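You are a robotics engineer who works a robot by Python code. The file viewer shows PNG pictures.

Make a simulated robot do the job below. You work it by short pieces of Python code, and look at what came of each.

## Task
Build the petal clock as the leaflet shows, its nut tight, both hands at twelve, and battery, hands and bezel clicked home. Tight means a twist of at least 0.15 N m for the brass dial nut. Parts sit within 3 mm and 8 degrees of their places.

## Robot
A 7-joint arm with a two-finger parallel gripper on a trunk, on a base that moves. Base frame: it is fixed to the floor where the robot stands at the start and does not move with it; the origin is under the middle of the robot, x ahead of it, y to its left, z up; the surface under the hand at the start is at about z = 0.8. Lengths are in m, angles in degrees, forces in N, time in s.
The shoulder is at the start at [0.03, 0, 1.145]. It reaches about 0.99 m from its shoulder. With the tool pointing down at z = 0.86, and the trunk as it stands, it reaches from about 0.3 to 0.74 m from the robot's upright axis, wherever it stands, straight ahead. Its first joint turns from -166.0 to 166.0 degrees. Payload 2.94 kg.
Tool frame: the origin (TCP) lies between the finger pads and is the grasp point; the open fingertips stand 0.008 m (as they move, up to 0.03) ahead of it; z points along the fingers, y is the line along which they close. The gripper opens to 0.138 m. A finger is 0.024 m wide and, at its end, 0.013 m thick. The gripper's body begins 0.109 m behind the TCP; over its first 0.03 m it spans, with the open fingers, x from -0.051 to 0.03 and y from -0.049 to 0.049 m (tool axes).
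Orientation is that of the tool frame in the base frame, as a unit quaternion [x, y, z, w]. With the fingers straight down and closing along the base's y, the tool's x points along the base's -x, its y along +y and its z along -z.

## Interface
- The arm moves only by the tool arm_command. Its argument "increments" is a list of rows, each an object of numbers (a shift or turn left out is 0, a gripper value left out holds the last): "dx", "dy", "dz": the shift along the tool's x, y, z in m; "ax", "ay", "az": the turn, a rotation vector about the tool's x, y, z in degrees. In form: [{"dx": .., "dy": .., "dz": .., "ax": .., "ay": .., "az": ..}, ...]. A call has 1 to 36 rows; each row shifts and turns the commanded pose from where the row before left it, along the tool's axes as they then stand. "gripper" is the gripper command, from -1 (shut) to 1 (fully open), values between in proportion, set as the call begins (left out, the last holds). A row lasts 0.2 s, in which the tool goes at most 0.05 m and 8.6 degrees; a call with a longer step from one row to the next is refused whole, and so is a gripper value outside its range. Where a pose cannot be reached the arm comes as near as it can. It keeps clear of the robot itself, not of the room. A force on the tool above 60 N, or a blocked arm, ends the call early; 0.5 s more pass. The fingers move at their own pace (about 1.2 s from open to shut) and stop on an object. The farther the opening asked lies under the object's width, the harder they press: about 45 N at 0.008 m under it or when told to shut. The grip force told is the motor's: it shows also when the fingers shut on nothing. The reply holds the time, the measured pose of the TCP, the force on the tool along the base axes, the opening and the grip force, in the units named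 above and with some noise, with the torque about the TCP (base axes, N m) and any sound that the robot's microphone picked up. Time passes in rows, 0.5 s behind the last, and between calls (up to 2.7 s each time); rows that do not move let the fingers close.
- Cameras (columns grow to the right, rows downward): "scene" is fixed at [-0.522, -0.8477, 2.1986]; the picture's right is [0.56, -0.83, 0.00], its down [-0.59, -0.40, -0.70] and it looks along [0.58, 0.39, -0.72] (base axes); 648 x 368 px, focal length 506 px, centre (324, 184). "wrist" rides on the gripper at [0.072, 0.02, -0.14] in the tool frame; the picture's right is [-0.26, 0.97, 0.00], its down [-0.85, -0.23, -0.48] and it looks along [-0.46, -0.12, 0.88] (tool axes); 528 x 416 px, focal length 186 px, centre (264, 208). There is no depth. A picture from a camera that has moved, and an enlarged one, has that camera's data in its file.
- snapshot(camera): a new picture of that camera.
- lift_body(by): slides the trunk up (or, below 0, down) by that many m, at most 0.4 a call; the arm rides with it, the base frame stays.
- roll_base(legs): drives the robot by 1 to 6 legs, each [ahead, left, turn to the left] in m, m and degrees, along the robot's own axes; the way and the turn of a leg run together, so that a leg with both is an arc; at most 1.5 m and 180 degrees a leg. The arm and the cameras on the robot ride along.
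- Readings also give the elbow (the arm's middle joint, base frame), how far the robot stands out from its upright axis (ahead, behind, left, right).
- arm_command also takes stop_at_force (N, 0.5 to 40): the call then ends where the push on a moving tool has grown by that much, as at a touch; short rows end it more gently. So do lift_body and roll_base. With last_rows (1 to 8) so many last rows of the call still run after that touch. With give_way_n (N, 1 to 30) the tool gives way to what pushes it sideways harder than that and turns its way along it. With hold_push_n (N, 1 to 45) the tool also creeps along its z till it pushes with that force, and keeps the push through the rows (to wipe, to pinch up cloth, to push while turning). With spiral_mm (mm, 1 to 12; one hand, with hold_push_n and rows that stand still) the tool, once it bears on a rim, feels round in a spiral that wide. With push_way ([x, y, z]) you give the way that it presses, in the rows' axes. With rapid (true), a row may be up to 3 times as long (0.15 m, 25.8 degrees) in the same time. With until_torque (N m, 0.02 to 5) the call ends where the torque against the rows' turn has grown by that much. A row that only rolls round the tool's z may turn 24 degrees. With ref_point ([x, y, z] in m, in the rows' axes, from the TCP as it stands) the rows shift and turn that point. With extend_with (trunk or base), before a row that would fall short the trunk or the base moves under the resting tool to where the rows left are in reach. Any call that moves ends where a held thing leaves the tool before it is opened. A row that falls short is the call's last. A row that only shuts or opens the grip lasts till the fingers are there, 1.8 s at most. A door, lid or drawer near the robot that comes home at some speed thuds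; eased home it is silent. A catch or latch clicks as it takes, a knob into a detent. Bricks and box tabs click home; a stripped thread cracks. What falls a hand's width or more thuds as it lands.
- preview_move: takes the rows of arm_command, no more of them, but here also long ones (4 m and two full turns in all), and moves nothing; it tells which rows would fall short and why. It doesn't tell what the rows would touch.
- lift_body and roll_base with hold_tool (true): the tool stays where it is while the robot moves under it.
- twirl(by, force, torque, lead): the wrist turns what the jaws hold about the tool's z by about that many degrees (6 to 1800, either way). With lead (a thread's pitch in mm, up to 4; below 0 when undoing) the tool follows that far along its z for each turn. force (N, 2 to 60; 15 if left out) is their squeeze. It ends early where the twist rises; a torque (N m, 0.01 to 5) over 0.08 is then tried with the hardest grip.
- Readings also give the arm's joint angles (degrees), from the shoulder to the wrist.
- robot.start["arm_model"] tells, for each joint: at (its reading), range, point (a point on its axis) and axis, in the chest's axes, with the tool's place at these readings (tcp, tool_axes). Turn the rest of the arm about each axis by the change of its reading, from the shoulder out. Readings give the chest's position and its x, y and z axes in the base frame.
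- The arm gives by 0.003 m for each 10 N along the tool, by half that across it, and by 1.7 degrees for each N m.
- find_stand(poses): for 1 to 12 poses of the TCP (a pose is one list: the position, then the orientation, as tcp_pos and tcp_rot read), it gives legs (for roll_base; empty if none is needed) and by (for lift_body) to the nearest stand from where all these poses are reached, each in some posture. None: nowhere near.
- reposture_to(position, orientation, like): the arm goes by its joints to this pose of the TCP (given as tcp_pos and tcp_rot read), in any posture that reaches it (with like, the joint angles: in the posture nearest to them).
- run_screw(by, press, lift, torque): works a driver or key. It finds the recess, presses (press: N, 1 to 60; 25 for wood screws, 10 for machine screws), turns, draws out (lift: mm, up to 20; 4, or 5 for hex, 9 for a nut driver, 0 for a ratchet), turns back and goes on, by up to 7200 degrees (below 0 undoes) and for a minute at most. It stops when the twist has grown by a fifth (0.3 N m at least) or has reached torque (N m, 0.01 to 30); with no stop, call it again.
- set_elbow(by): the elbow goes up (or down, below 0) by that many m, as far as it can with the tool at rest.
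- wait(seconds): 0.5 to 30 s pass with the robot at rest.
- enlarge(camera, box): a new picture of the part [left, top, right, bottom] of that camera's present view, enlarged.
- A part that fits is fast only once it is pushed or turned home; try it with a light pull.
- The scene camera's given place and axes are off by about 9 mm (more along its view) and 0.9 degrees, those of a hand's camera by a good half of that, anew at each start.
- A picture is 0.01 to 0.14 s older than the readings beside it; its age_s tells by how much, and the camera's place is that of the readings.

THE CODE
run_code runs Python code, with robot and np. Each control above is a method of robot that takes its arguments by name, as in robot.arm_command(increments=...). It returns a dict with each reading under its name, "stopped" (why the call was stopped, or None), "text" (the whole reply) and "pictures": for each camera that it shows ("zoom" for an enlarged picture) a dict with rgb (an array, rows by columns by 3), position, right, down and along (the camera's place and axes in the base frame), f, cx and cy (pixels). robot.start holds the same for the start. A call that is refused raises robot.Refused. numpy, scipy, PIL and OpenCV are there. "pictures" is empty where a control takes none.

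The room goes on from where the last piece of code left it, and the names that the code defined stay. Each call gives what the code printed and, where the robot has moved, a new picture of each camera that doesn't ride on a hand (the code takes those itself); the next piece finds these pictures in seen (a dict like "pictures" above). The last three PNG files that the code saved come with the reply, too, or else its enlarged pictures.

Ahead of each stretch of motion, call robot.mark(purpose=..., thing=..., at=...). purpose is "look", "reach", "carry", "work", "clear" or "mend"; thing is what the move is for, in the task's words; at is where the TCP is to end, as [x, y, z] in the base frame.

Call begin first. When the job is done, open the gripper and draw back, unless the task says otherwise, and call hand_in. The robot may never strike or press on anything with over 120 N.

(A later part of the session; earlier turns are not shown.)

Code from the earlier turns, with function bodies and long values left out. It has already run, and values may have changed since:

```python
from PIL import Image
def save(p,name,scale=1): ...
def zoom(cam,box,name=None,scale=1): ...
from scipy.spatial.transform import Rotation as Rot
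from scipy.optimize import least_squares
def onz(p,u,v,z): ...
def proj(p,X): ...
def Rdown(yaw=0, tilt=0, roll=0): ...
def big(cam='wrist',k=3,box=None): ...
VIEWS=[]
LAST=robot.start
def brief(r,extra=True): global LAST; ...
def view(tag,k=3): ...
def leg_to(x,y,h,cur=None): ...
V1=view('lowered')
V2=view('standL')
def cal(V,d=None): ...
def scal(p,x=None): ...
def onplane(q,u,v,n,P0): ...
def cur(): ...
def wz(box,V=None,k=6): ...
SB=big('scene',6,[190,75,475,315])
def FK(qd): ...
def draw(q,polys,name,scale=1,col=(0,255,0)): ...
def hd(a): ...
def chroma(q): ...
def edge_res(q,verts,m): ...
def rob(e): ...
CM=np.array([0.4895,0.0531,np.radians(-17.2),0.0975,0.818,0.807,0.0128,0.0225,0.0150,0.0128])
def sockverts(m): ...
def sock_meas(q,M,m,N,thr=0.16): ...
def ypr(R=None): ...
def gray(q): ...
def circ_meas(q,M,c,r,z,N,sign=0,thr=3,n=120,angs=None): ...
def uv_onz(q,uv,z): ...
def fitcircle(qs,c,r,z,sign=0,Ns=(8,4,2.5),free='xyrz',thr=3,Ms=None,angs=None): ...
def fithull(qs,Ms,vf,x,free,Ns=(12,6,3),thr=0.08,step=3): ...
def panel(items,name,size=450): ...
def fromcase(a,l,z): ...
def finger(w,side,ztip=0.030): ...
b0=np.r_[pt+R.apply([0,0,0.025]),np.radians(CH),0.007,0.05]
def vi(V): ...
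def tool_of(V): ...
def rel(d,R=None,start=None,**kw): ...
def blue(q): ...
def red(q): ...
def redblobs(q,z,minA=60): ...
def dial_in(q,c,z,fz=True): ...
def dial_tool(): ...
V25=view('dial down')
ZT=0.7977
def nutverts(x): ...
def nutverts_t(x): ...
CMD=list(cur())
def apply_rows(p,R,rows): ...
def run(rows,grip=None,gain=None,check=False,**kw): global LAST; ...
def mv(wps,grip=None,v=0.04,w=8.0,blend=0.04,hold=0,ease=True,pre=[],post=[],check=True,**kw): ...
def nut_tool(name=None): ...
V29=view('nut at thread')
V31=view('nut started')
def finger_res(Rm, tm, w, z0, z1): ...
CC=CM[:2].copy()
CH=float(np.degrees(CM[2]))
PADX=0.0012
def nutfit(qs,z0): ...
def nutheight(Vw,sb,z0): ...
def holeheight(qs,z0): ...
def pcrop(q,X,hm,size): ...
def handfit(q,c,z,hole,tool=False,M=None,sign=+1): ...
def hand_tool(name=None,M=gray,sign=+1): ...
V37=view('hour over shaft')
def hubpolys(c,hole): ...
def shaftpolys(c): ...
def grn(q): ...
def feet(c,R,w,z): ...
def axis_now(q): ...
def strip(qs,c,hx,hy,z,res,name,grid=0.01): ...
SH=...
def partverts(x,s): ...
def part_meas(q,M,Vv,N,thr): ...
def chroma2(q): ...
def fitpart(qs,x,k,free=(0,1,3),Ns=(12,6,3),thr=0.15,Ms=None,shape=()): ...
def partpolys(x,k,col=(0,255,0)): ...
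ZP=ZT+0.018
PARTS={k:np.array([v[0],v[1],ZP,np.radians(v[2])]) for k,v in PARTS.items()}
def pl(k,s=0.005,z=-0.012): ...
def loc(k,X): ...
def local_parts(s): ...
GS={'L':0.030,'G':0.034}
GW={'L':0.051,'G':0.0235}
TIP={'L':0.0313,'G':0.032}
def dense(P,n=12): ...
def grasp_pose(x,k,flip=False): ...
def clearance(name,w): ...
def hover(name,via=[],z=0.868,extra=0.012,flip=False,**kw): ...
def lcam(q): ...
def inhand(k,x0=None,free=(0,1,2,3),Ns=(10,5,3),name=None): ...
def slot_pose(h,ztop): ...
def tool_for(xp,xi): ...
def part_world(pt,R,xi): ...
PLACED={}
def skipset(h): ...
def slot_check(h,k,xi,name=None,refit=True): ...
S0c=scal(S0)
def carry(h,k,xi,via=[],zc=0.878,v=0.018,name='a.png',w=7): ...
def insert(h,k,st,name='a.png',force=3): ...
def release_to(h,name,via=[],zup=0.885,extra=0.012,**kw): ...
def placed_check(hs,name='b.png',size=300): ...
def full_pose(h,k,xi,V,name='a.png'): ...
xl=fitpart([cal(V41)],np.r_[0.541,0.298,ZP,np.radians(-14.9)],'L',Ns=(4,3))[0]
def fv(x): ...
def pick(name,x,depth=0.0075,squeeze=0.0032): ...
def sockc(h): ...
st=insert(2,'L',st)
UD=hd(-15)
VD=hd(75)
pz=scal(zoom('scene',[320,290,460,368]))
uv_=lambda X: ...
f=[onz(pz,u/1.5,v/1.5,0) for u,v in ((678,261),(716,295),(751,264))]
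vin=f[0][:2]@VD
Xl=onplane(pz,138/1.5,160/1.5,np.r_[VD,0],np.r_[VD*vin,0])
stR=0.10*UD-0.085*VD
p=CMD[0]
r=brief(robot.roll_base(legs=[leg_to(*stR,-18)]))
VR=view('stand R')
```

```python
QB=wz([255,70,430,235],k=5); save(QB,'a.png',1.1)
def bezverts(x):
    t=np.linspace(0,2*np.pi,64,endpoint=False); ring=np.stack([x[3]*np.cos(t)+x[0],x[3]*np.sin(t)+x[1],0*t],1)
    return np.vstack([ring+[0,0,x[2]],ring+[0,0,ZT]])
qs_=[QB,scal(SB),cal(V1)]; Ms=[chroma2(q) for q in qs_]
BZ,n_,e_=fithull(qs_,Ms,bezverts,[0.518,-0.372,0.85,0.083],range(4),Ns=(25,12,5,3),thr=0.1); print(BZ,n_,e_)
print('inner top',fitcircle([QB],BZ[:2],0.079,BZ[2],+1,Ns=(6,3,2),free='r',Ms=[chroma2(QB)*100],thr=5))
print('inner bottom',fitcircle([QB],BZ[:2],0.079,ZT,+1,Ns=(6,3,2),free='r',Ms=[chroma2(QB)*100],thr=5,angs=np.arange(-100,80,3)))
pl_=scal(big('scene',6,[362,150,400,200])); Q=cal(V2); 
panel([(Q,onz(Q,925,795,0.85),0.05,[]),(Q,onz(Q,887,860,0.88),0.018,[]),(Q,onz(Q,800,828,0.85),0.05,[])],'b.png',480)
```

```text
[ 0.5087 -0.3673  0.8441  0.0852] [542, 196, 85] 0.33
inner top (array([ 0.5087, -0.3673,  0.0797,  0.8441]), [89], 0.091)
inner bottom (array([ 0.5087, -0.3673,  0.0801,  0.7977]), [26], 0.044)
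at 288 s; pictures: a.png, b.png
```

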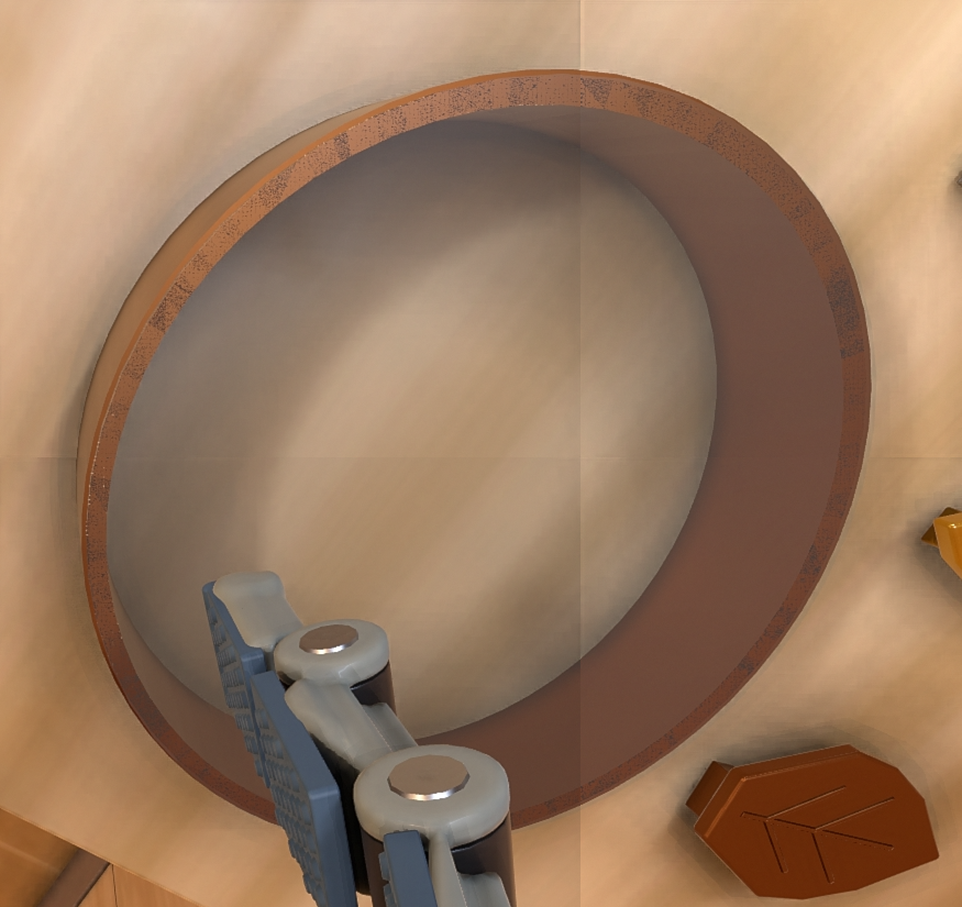

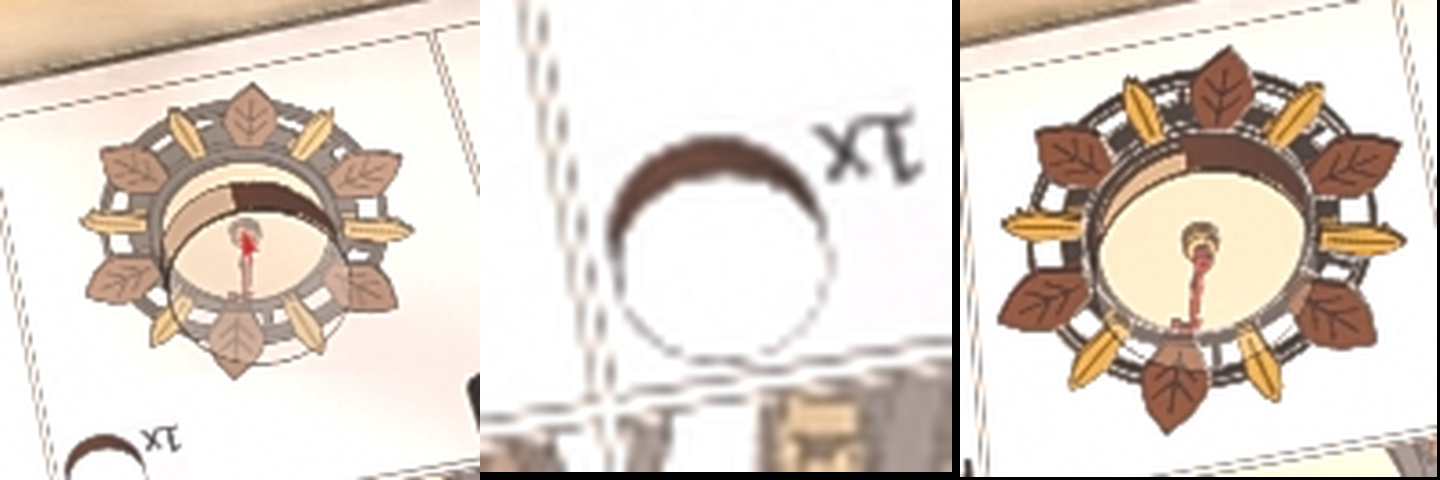

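```python
import re
def plan(wps,v=0.04,w=8.0,blend=0.04,start=None,ease=True,hold=0):
    p0,R0=start or cur()
    P_=[p0]+[np.array(a,float) for a,_ in wps]; RR=[R0]
    for _,b in wps: RR.append(RR[-1] if b is None else b)
    n=len(P_)-1
    def at(s):
        i=int(min(max(np.floor(s),0),n-1)); t=s-i
        return P_[i]+(P_[i+1]-P_[i])*t, RR[i]*Rot.from_rotvec((RR[i].inv()*RR[i+1]).as_rotvec()*t)
    Ls=[max(np.linalg.norm(P_[i+1]-P_[i]),1e-6) for i in range(n)]
    S=np.linspace(0,n,120*n+1); pts=[];rs=[]
    for s in S:
        p,R=at(s); k=int(round(s))
        if 0<k<n and blend>0:
            a=min(0.45,blend/Ls[k-1]); b=min(0.45,blend/Ls[k])
            if k-a<s<k+b:
                t=0.5*(s-(k-a))/a if s<k else 0.5+0.5*(s-k)/b
                p=(1-t)**2*at(k-a)[0]+2*t*(1-t)*P_[k]+t*t*at(k+b)[0]
        pts.append(p);rs.append(R.as_quat())
    pts=np.array(pts); rs=Rot.from_quat(rs)
    c=np.r_[0,np.cumsum(np.maximum(np.linalg.norm(np.diff(pts,axis=0),axis=1)/v,np.degrees((rs[:-1].inv()*rs[1:]).magnitude())/w)+1e-9)]
    tot=c[-1]
    if ease and tot>1.5:
        up,dn=([0.5],[0.65,0.3]) if ease is True else ([0.3,0.45,0.6,0.7,0.85],[0.75,0.5,0.25])
        wt=np.r_[up,np.ones(max(0,int(np.ceil(tot-sum(up)-sum(dn))))),dn]
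    else: wt=np.ones(max(1,int(np.ceil(tot))))
    cs=np.cumsum(wt)/wt.sum()*tot; rows=[];pp,Rp=p0,R0
    for x in cs:
        j=np.interp(x,c,np.arange(len(c))); i=int(min(np.floor(j),len(c)-2)); t=j-i
        pn=pts[i]*(1-t)+pts[i+1]*t; Rn=rs[i]*Rot.from_rotvec((rs[i].inv()*rs[i+1]).as_rotvec()*t)
        d=Rp.inv().apply(pn-pp); a=np.degrees((Rp.inv()*Rn).as_rotvec())
        rows.append(dict(dx=float(d[0]),dy=float(d[1]),dz=float(d[2]),ax=float(a[0]),ay=float(a[1]),az=float(a[2]))); pp,Rp=pn,Rn
    return rows+[dict(dx=0.0)]*hold
def carry(h,k,xi,via=[],zc=0.878,v=0.018,name='a.png',w=7):
    tp,R=tool_for(slot_pose(h,CM[4]+0.021),xi); robot.mark(purpose='carry',thing='brown leaf' if k=='L' else 'gold petal',at=[tp[0],tp[1],tp[2]-0.014])
    rows=plan(via+[([tp[0],tp[1],zc],R),(tp,R)],v,w,0.025,start=tuple(CMD),hold=1,ease='soft')
    for part in ([rows] if len(rows)<=36 else [rows[:len(rows)//2],rows[len(rows)//2:]]):
        r=run(part,check=True)
        if r['stopped']: raise RuntimeError(r['stopped'])
    return slot_check(h,k,xi,name)
# the case's rings help to place the hand once sockets are covered
def locate(V,pic=None,Ns=(7,3.5,2.5),thr=0.16,verbose=True,skip=()):
    pic=pic or V; M=chroma(pic); x=np.zeros(6); Vv=sockverts(CM); sc=pic['f']/558; G_=gray(pic)
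    for N in Ns:
        q=cal(pic,x); m=sock_meas(q,M,CM,N*sc,thr); m=m[[int(a)//8 not in skip for a in m[:,0]]]
        free=np.array([a for a in np.arange(0,360,2.0) if all(abs((a-(CH-30*h)+180)%360-180)>(15 if h%2==0 else 8) for h in skip)])
        mr=circ_meas(q,G_,CC,RING[0],RING[1],N*sc,+1,25,angs=free)
        def f(x):
            q=cal(pic,x); X=uv_onz(q,mr,RING[1]); er=(np.linalg.norm(X[:,:2]-CC,axis=1)-RING[0])/(N*0.00012)
            return np.r_[rob(edge_res(q,Vv,m)/(N/4*sc))*min(1,np.sqrt(100/max(1,len(m)))),rob(er)*0.7,x[:3]/0.0012,x[3:]/0.001]
        x=least_squares(f,x,x_scale=0.001).x
    e=edge_res(cal(pic,x),Vv,m); V['adj']=x; pic['adj']=x; pt,R=tool_of(V)
    if verbose: print('locate',len(e),len(mr),np.percentile(np.abs(e),[50,80]) if len(e) else '','adj',np.degrees(x[:3]),x[3:]*1000,'tool',pt,ypr(R))
    return pt,R
o=fitcircle([cal(V) for V in (V2,V25,V29,V31,V37)],CC,0.1335,0.818,+1,Ns=(3,2),free='rz',thr=25); print(o); RING=(o[0][2],o[0][3])
x,q=hover('L6',via=[([0.60,-0.42,0.915],Rdown(-10))])
c,R=grasp_pose(x,'L'); draw(q,partpolys(x,'L')+feet(c+R.apply([PADX,0,0])[:2],R,0.063,ZP),'a.png',0.6)
```

```text
(array([0.4892, 0.0533, 0.1334, 0.8179]), [110, 109, 108, 109, 107], 0.136)
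t 291.0 p [0.6642, -0.4262, 0.8661] ypr [ 0.92 -0.    0.11] err [ 0.5  1.2 -1.9] F [-0.1, 0.2, -0.4] T [0.01, -0.03, -0.01] open 0.0627 gf 0.0 |  | 
L6 seen [ 0.6327 -0.4282] 1.3604831770107921 shift [ 0.1253 -0.2079] ([162], 0.66)
at 291 s; pictures: scene, a.png
```

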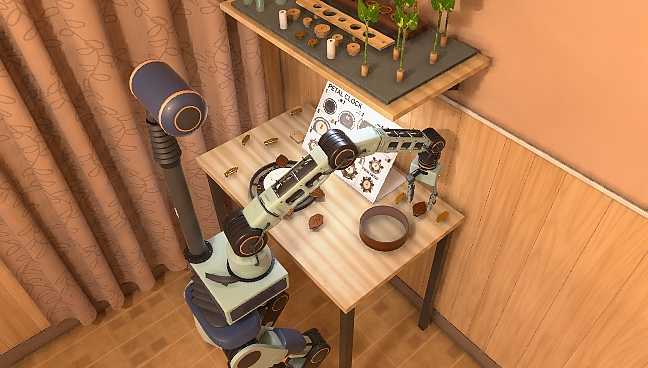

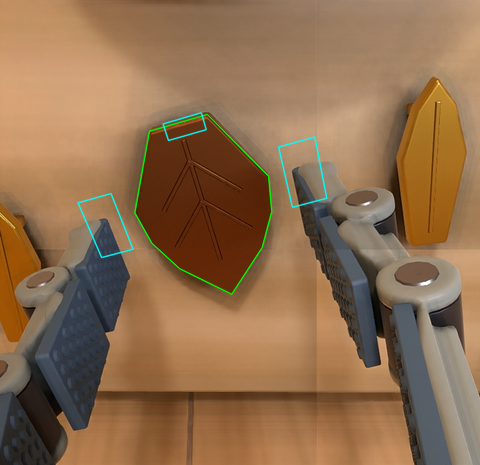

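```python
xi,qa=pick('L6',x)
p=CMD[0]
st=carry(8,'L',xi,via=[([p[0],p[1],0.90],None),([0.53,-0.34,0.908],Rdown(22)),([0.475,0.02,0.914],Rdown(80))],v=0.025,zc=0.912)
```

```text
t 292.3 p [0.663, -0.4268, 0.8384] ypr [ 1.38 -0.    0.11] err [-0.8  0.5 -1.1] F [0.5, 0.7, -0.8] T [-0.01, -0.01, -0.03] open 0.0627 gf 0.0 |  | 
in hand mm [-30.93  -1.05 -24.35] deg [0.4 0.  0. ] ([169], 0.36)
plate top above tips 6.9
t 293.2 p [0.6631, -0.4268, 0.8384] ypr [ 1.38 -0.    0.11] err [-0.5  0.4 -0.8] F [-0.6, 0.2, 0.1] T [0.0, -0.01, -0.01] open 0.0521 gf 17.3 |  | mean force: [-0.18, 0.16, 0.37]
in hand mm [-30.96  -0.41 -24.41] deg [0.35 0.   0.  ] ([168], 0.26)
t 295.3 p [0.612, -0.392, 0.9024] ypr [ 9.52 -0.1  -0.24] err [0. 0. 0.] F [-0.2, 0.6, -0.2] T [-0.03, -0.07, 0.02] open 0.048 gf 0.0 | stopped in row 9: the held thing left the tool; the commande | 
Traceback (most recent call last):
  File "code110", line 3, in <module>
    st=carry(8,'L',xi,via=[([p[0],p[1],0.90],None),([0.53,-0.34,0.908],Rdown(22)),([0.475,0.02,0.914],Rdown(80))],v=0.025,zc=0.912)
  File "code109", line 39, in carry
    if r['stopped']: raise RuntimeError(r['stopped'])
                     ^^^^^^^^^^^^^^^^^^^^^^^^^^^^^^^^
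RuntimeError: stopped in row 9: the held thing left the tool; the commanded pose is now the measured one
at 295 s; pictures: scene, 1260_zoom.png, 1261_zoom.png, 1262_zoom.png
```

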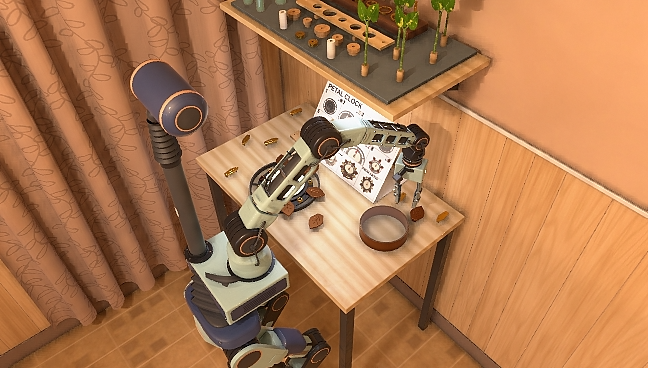

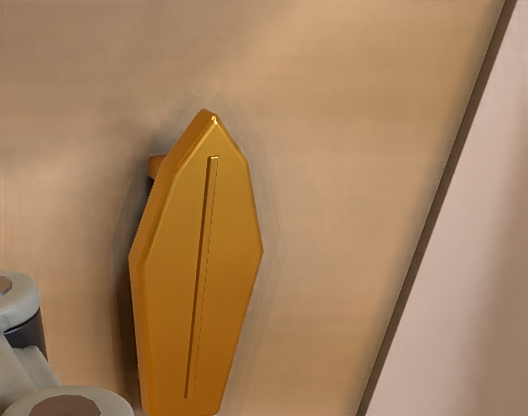

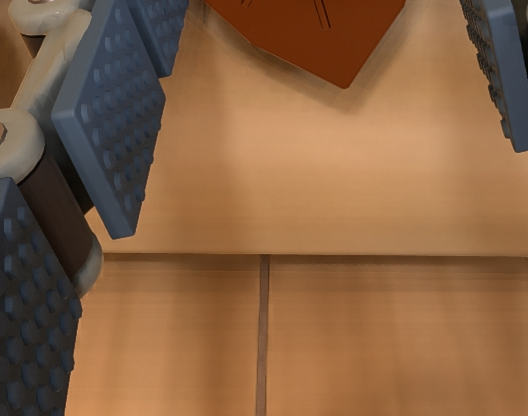

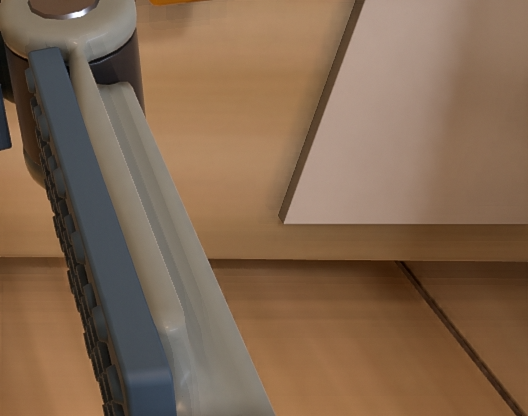

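```python
Vd=view('leaf dropped'); Qd=wz([195,130,365,290],k=5); save(Qd,'a.png',0.9)
sd_=scal(big('scene',6,[392,185,456,235])); save(sd_,'b.png',2)
```

```text
at 295 s; pictures: a.png, b.png
```

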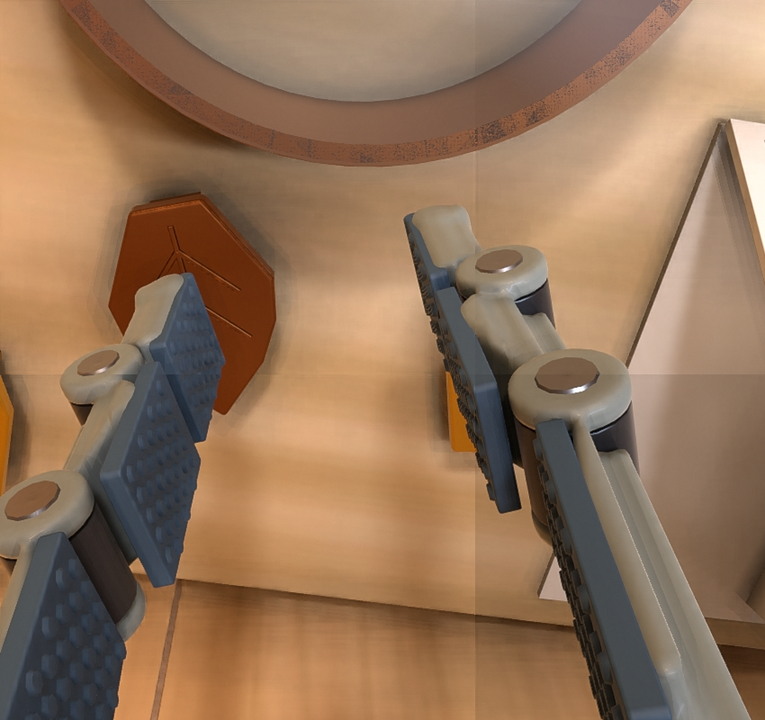

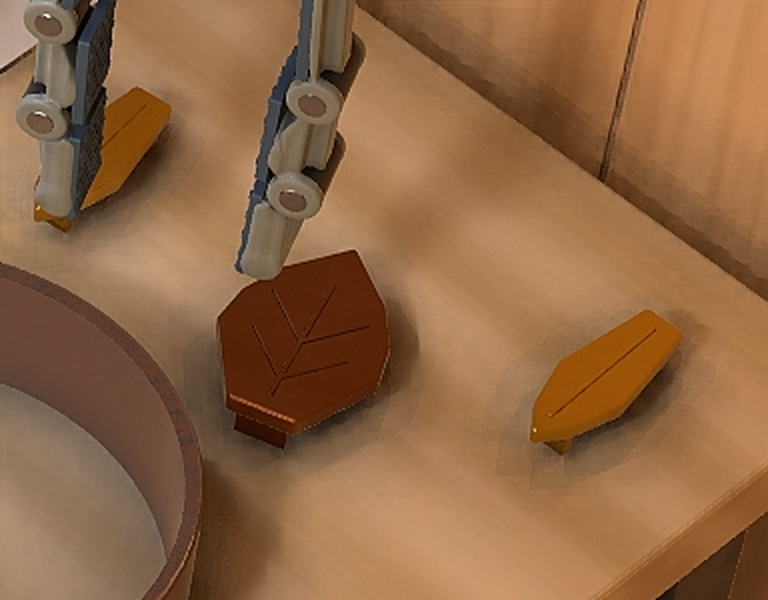

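```python
b_=onz(sd_,262/2,408/2,ZP); t_=onz(sd_,356/2,251/2,ZP); x0=np.r_[b_,np.arctan2(*(t_-b_)[[1,0]])]
o=fitpart([sd_,Qd],x0,'L',Ns=(14,7,3)); print(o[0],np.degrees(o[0][3]),o[2:]); PARTS['L6']=o[0]
print(clearance('L6',0.063), 'base to bezel',np.linalg.norm(o[0][:2]-BZ[:2])-0.0852)
print('bezel now',fithull([Qd],[chroma2(Qd)],bezverts,BZ,[0,1],Ns=(6,3),thr=0.1))
k='L'; c,R=grasp_pose(PARTS['L6'],k); robot.mark(purpose='mend',thing='brown leaf',at=[*c,0.838])
r=mv([([*c,0.895],R),([*c,0.866],R)],grip=0.063,v=0.025,blend=0.015)
V=view('over L6',k=1); q=wz([195,120,355,275],k=5); o=fitpart([q],PARTS['L6'],k,Ns=(14,7,3)); print(o[0],o[2:]); x=o[0]
def pick(name,x,depth=0.0095,squeeze=0.0032):
    k=name[0]; xx=x.copy(); xx[:2]=(x[:2]+PARTS[name][:2])/2 if np.linalg.norm(x[:2]-PARTS[name][:2])<0.0025 else x[:2]
    c,R=grasp_pose(xx,k); z=ZP-depth+TIP[k]
    r=mv([([*c,z+0.012],R),([*c,z],R)],v=0.009,blend=0.004,hold=1)
    xi,q=inhand(k); dp=xi[2]+TIP[k]
    print('plate top above tips',round(dp*1000,1))
    if not depth-0.0022<dp<depth+0.002: run([dict(dz=float(depth-dp)*0.7)],gain=0)
    r=run([dict(dz=0.0)],grip=GW[k]-squeeze); del PARTS[name]
    return inhand(k,xi)
xi,qa=pick('L6',x)
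robot.mark(purpose='carry',thing='brown leaf',at=[*(CC+0.122*hd(CH+120)),0.85])
p=CMD[0]; r=mv([([p[0],p[1],0.898],None),([0.53,-0.34,0.903],Rdown(25))],v=0.013,w=5,blend=0.025,ease='soft')
xi,qb=inhand('L',xi,name='a.png')
```

```text
[ 0.6066 -0.433   0.8157  0.0756] 4.331217871643767 ([73, 114], 0.36)
('bezel', np.float64(18.3)) base to bezel 0.03267960178647038
bezel now (array([ 0.508 , -0.3668,  0.8441,  0.0852]), [106], 0.18)
t 296.6 p [0.6379, -0.4318, 0.8648] ypr [ 4.36  0.12 -0.22] err [ 0.2 -1.1 -1.2] F [0.6, -0.7, -0.5] T [0.01, -0.01, -0.01] open 0.063 gf 0.1 |  | 
[ 0.6057 -0.4345  0.8157  0.0796] ([158], 0.73)
t 298.0 p [0.6379, -0.4306, 0.838] ypr [ 4.36  0.13 -0.34] err [0.7 0.7 0.5] F [-0.6, 0.3, -0.1] T [-0.03, 0.0, 0.05] open 0.063 gf 0.1 |  | 
in hand mm [-31.2   -1.01 -24.4 ] deg [1.03 0.   0.  ] ([204], 0.31)
plate top above tips 6.9
t 298.5 p [0.6382, -0.4308, 0.8366] ypr [ 4.36  0.12 -0.22] err [0.8 0.3 0.8] F [0.3, 0.1, -0.3] T [0.01, 0.01, 0.0] open 0.063 gf 0.1 |  | 
t 299.8 p [0.6382, -0.4308, 0.8367] ypr [ 4.36  0.12 -0.22] err [0.8 0.3 0.9] F [-0.7, 0.2, -0.9] T [0.02, -0.03, -0.01] open 0.0517 gf 13.2 |  | mean force: [-0.15, -0.15, -0.07]
in hand mm [-31.21  -0.51 -21.57] deg [0.76 0.   0.  ] ([174], 0.32)
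t 304.1 p [0.5303, -0.3398, 0.9031] ypr [24.71  0.04  0.36] err [0.3 0.2 0.1] F [0.3, -0.3, -0.7] T [0.0, -0.01, 0.0] open 0.0517 gf 13.6 |  | 
in hand mm [-31.18  -0.49 -21.49] deg [0.66 0.   0.  ] ([187], 0.41)
at 304 s; pictures: scene, a.png
```

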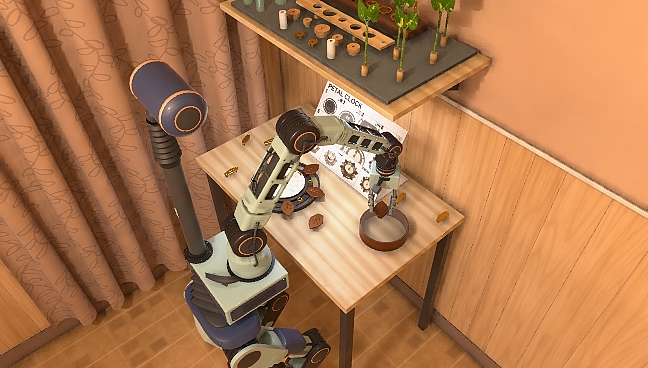

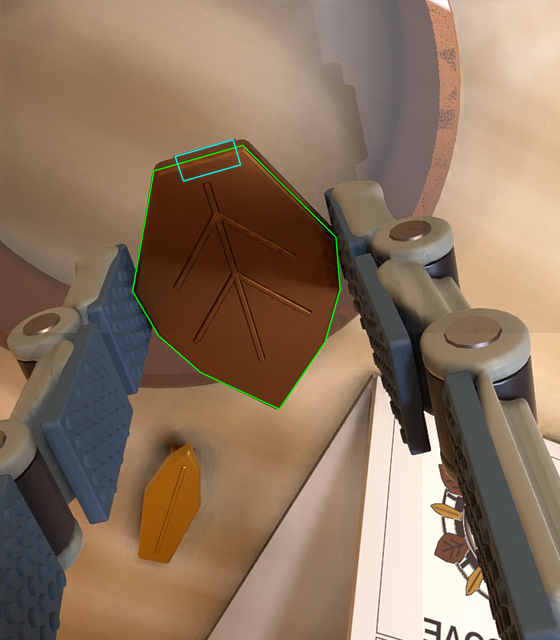

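```python
st=carry(8,'L',xi,via=[([0.48,0.0,0.913],Rdown(80))],v=0.017,zc=0.912,name=None)
x_,Rp,peg=full_pose(8,'L',st[0],VIEWS[-1])
```

```text
t 306.9 p [0.5095, -0.1928, 0.9096] ypr [49.18  0.2  -0.16] err [0. 0. 0.] F [-0.1, -0.4, -0.1] T [-0.05, -0.02, 0.0] open 0.0477 gf 0.0 | stopped in row 13: the held thing left the tool; the command | heard: thud
Traceback (most recent call last):
  File "code113", line 1, in <module>
    st=carry(8,'L',xi,via=[([0.48,0.0,0.913],Rdown(80))],v=0.017,zc=0.912,name=None)
  File "code109", line 39, in carry
    if r['stopped']: raise RuntimeError(r['stopped'])
                     ^^^^^^^^^^^^^^^^^^^^^^^^^^^^^^^^
RuntimeError: stopped in row 13: the held thing left the tool; the commanded pose is now the measured one
at 307 s; pictures: scene
```

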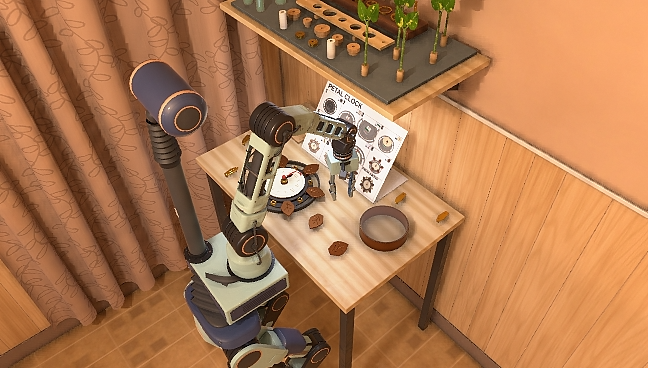

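```python
Vd=view('leaf dropped 2'); save(Vd,'a.png',0.7)
sd_=scal(big('scene',6,[300,195,416,270])); save(sd_,'b.png',1.6)
```

```text
at 307 s; pictures: a.png, b.png
```

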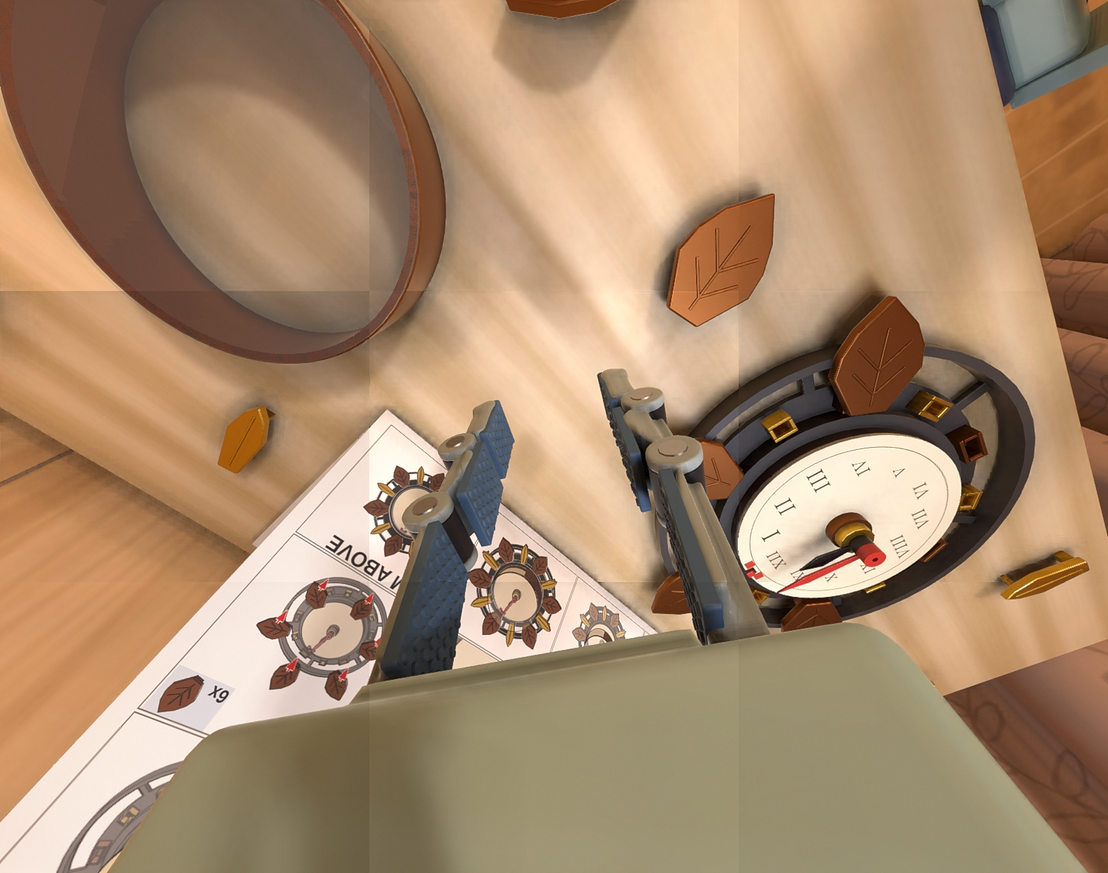

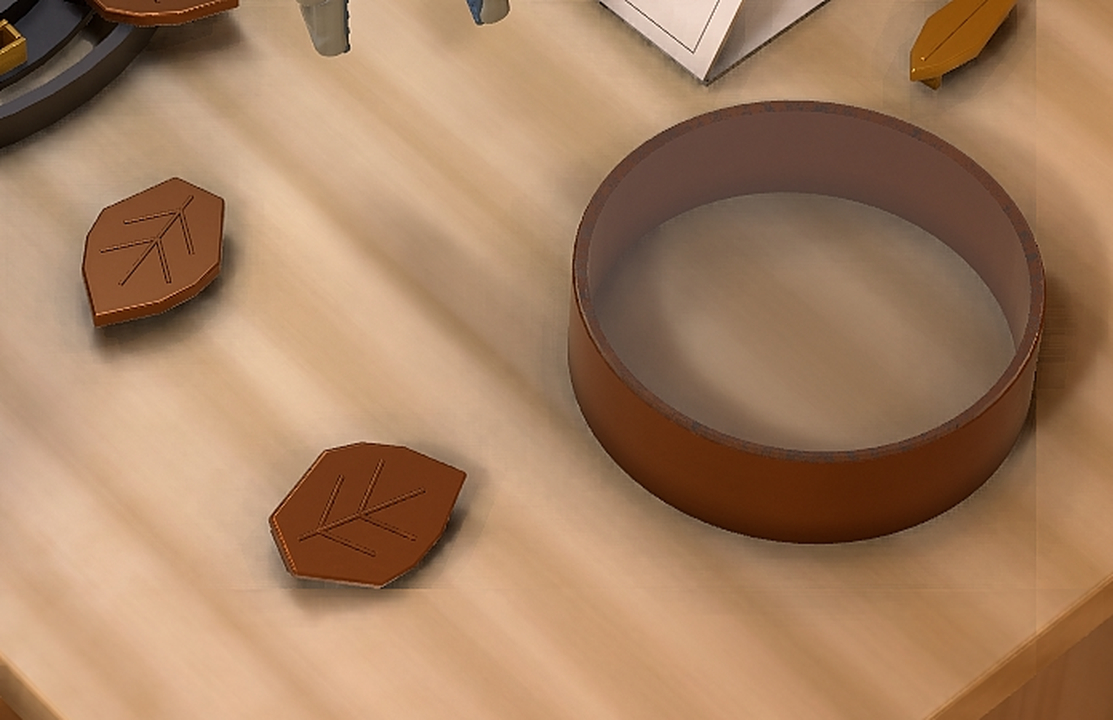

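```python
b_=onz(sd_,279/1.6,546/1.6,ZP); t_=onz(sd_,467/1.6,473/1.6,ZP); x0=np.r_[b_,np.arctan2(*(t_-b_)[[1,0]])]
o=fitpart([sd_],x0,'L',Ns=(14,7,3)); print(o[0],np.degrees(o[0][3]),o[2:]); PARTS['L6']=o[0]
print('bezel now',fithull([sd_],[chroma2(sd_)],bezverts,BZ,[0,1],Ns=(6,3),thr=0.1))
k='L'; c,R=grasp_pose(PARTS['L6'],k); robot.mark(purpose='mend',thing='brown leaf',at=[*c,0.838])
r=mv([([*c,0.905],R),([*c,0.866],R)],grip=0.063,blend=0.025)
V=view('over L6',k=1); q=wz([195,120,355,275],k=5); o=fitpart([q],PARTS['L6'],k,Ns=(14,7,3)); print(o[0],o[2:]); x=o[0]
xi,qa=pick('L6',x,depth=0.0088,squeeze=0.0058)
robot.mark(purpose='carry',thing='brown leaf',at=[*(CC+0.122*hd(CH+120)),0.85])
p=CMD[0]; r=mv([([p[0],p[1],0.868],None),([0.385,-0.14,0.872],Rdown(15))],v=0.013,w=4.5,blend=0.02,ease='soft')
xi,qb=inhand('L',xi); Image.fromarray(np.hstack([qa['rgb'],qb['rgb']])[::2,::2]).save('a.png')
```

```text
[ 0.3228 -0.2624  0.8157 -0.5442] -31.182980424057718 ([39], 0.72)
bezel now (array([ 0.5089, -0.3666,  0.8441,  0.0852]), [153], 0.24)
t 310.3 p [0.3493, -0.2786, 0.8645] ypr [-31.21   0.11  -0.03] err [-0.2 -0.1 -1.5] F [0.2, -0.7, -0.2] T [0.03, -0.04, 0.04] open 0.0627 gf 0.1 |  | 
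[ 0.3219 -0.2624  0.8157 -0.5397] ([51], 0.89)
t 311.5 p [0.349, -0.2779, 0.8369] ypr [-31.1    0.11  -0.03] err [-0.1  0.5 -1.3] F [0.2, 0.4, -0.1] T [0.01, 0.01, -0.02] open 0.0627 gf 0.0 |  | 
in hand mm [-25.34  -5.55 -33.15] deg [6.06 0.   0.  ] ([72], 0.56)
plate top above tips -1.8
t 312.0 p [0.3497, -0.2784, 0.8291] ypr [-31.1    0.11  -0.03] err [ 0.6 -0.1 -1.3] F [-0.2, 0.6, -0.4] T [-0.01, 0.0, -0.02] open 0.0627 gf 0.0 |  | 
t 312.8 p [0.3496, -0.2783, 0.8296] ypr [-31.1    0.11  -0.03] err [ 0.5 -0.  -0.8] F [-0.5, -0.1, 0.3] T [0.0, 0.02, 0.01] open 0.0482 gf 7.0 |  | mean force: [-0.08, 0.14, 0.19]
in hand mm [-24.24  -4.82 -37.31] deg [6.14 0.   0.  ] ([86], 0.3)
t 316.9 p [0.3863, -0.14, 0.8715] ypr [14.95 -0.26  0.2 ] err [ 1.3  0.  -0.5] F [0.5, -0.1, -0.7] T [0.01, 0.01, -0.03] open 0.0482 gf 6.5 |  | 
in hand mm [-25.5   -4.04 -34.03] deg [6.43 0.   0.  ] ([69], 0.54)
at 317 s; pictures: scene, a.png
```

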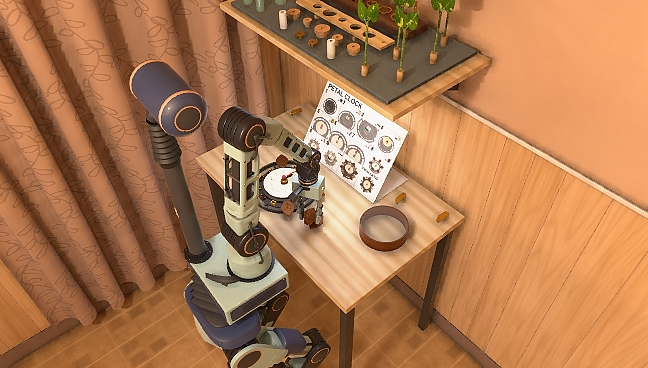

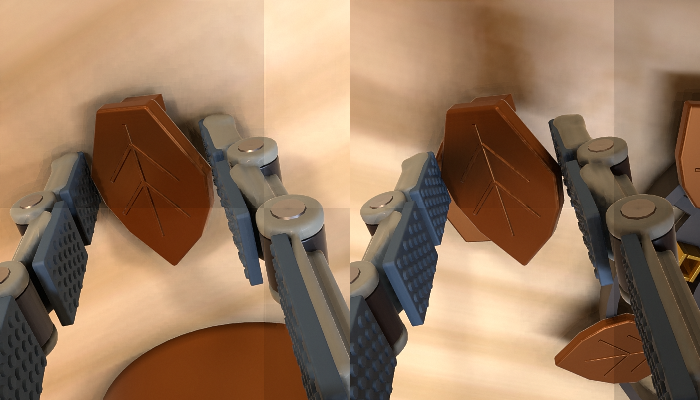

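```python
Vh=view('leaf tilted',k=1); qw=wz([205,130,345,290],Vh,k=5); pt,R=cur(); u=proj(S0c,pt-[0,0,0.02]); sb=scal(big('scene',6,[*(u-20),*(u+20)]))
ql=lcam(qw); best=None
for roll in (15,25,35):
    o=fitpart([ql],[-0.031,0,-0.019,0,np.radians(roll),0],'L',free=range(6),Ns=(20,12,6,3)); print(np.round(o[0][:3]*1000,1),np.round(np.degrees(o[0][3:]),1),o[2:])
    if best is None or o[2][0]>best[2][0]: best=o
xi=best[0]; base,a,peg,Rp=part_world(pt,R,xi); Vv=Rp.apply(local_parts(SH['L']))+base
panel([(qw,base+Rp.apply([0.03,0,0]),0.05,[Vv[:9],(Vv[22:],(0,255,255))]),(sb,base+Rp.apply([0.03,0,0]),0.06,[Vv[:9],(Vv[22:],(0,255,255))])],'a.png',600)
```

```text
[-30.2  -2.1 -15.2] [ 1.4 30.2  0.3] ([222], 0.35)
[-30.2  -2.1 -15.2] [ 1.4 30.2  0.3] ([222], 0.35)
[-30.3  -2.1 -15.1] [ 1.4 30.2  0.3] ([221], 0.36)
at 317 s; pictures: a.png
```

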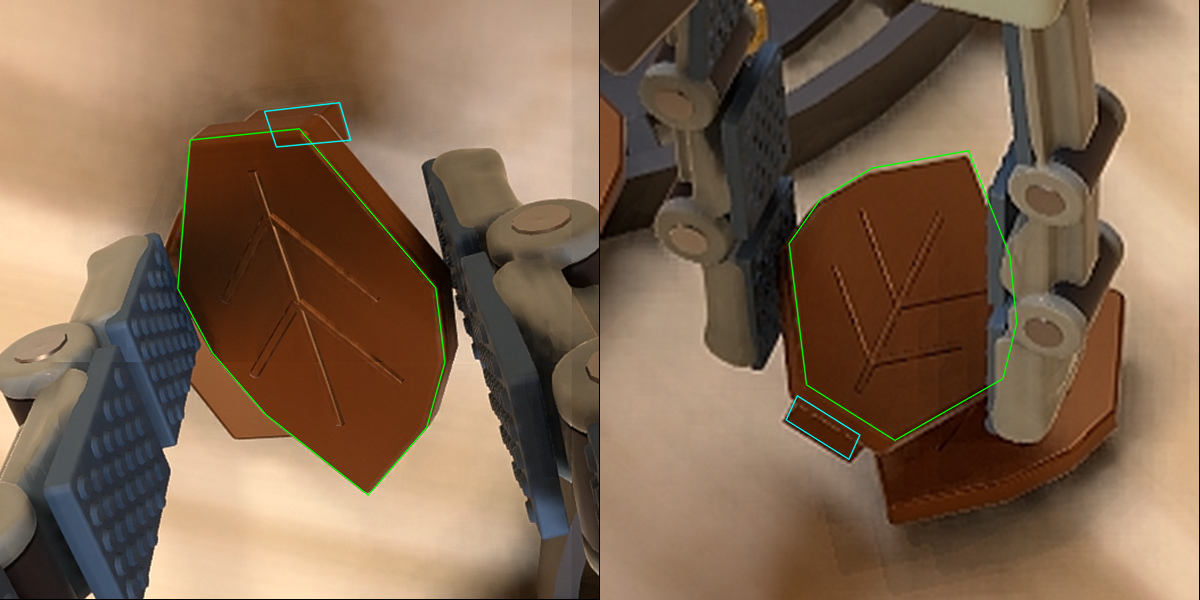

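```python
robot.mark(purpose='mend',thing='brown leaf',at=[0.35,-0.258,0.83])
Rq=Rdown(20); c=np.array([0.35,-0.258])
r=mv([([*c,0.868],Rq),([*c,0.838],Rq)],v=0.012,blend=0.02,ease='soft')
assert not r['stopped']
r=run([dict(dz=0.002)]*2+[dict(dz=0.001)]*8,stop_at_force=3)
p=CMD[0]; side=np.r_[hd(110),0]
r=mv([([p[0],p[1],0.866],None),(np.r_[p[:2],0.866]-0.022*side,None)],grip=0.07,v=0.012,pre=[dict(dz=0.0)],blend=0.004)
Vh=view('leaf leaning',k=1); qw=wz([205,110,365,290],Vh,k=5); pt,R=cur()
b0,a,_,_=part_world(np.r_[p[:2],0.8296],Rq,xi); o=fitpart([qw],np.r_[b0,np.radians(a),xi[4],0],'L',free=range(6),Ns=(14,7,3)); xl=o[0]; print(xl[:3],np.degrees(xl[3:]),o[2:])
Vv=partverts(xl,SH['L']); print('left edge, rel. tool (lateral), z',(Vv[1]-pt)@side,Vv[1,2]); draw(qw,[Vv[:9]]+feet(pt+R.apply([PADX,0,0]),R,0.07,0.826),'a.png',0.7)
```

```text
t 318.7 p [0.3729, -0.1783, 0.8715] ypr [16.55  0.19  0.26] err [0. 0. 0.] F [0.1, 0.0, -0.2] T [0.01, -0.01, 0.02] open 0.0457 gf 0.1 | stopped in row 7: the held thing left the tool; the commande | 
Traceback (most recent call last):
  File "code117", line 4, in <module>
    assert not r['stopped']
           ^^^^^^^^^^^^^^^^
AssertionError
at 319 s; pictures: scene
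```

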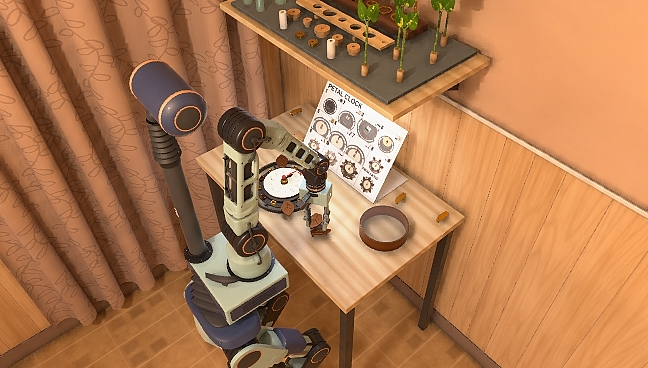

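```python
import inspect
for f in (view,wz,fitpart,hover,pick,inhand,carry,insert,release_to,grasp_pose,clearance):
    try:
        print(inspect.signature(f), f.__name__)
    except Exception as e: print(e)
print(PARTS, GS, GW, TIP, SH.keys())
V=view('drop3',2)
S=scal(big('scene',6,[290,195,355,255]))
save(S['rgb'],'s_drop3.png')
print(cur())
```

```text
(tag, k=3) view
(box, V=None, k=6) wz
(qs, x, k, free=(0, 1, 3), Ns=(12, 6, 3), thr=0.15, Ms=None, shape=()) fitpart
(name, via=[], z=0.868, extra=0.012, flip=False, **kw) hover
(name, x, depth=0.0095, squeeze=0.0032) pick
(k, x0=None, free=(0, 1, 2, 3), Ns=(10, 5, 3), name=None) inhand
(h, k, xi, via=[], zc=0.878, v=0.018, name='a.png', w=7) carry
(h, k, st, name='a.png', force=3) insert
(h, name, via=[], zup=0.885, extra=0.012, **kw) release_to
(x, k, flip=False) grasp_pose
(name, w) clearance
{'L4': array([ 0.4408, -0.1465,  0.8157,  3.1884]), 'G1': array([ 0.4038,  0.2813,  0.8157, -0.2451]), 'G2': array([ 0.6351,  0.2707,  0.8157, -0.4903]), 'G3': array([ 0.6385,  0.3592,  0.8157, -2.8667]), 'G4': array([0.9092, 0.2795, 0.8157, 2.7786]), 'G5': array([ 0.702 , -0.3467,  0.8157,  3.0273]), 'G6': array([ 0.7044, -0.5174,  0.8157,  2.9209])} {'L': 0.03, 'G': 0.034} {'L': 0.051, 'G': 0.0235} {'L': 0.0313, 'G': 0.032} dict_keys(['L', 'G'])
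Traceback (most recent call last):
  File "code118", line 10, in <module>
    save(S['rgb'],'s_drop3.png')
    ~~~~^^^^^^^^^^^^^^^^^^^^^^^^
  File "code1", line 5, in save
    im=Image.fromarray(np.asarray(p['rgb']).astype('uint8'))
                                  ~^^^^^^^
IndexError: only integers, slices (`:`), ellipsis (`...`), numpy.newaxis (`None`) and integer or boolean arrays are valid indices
at 319 s; pictures: 1365_zoom.png, 1366_zoom.png, 1367_zoom.png
```

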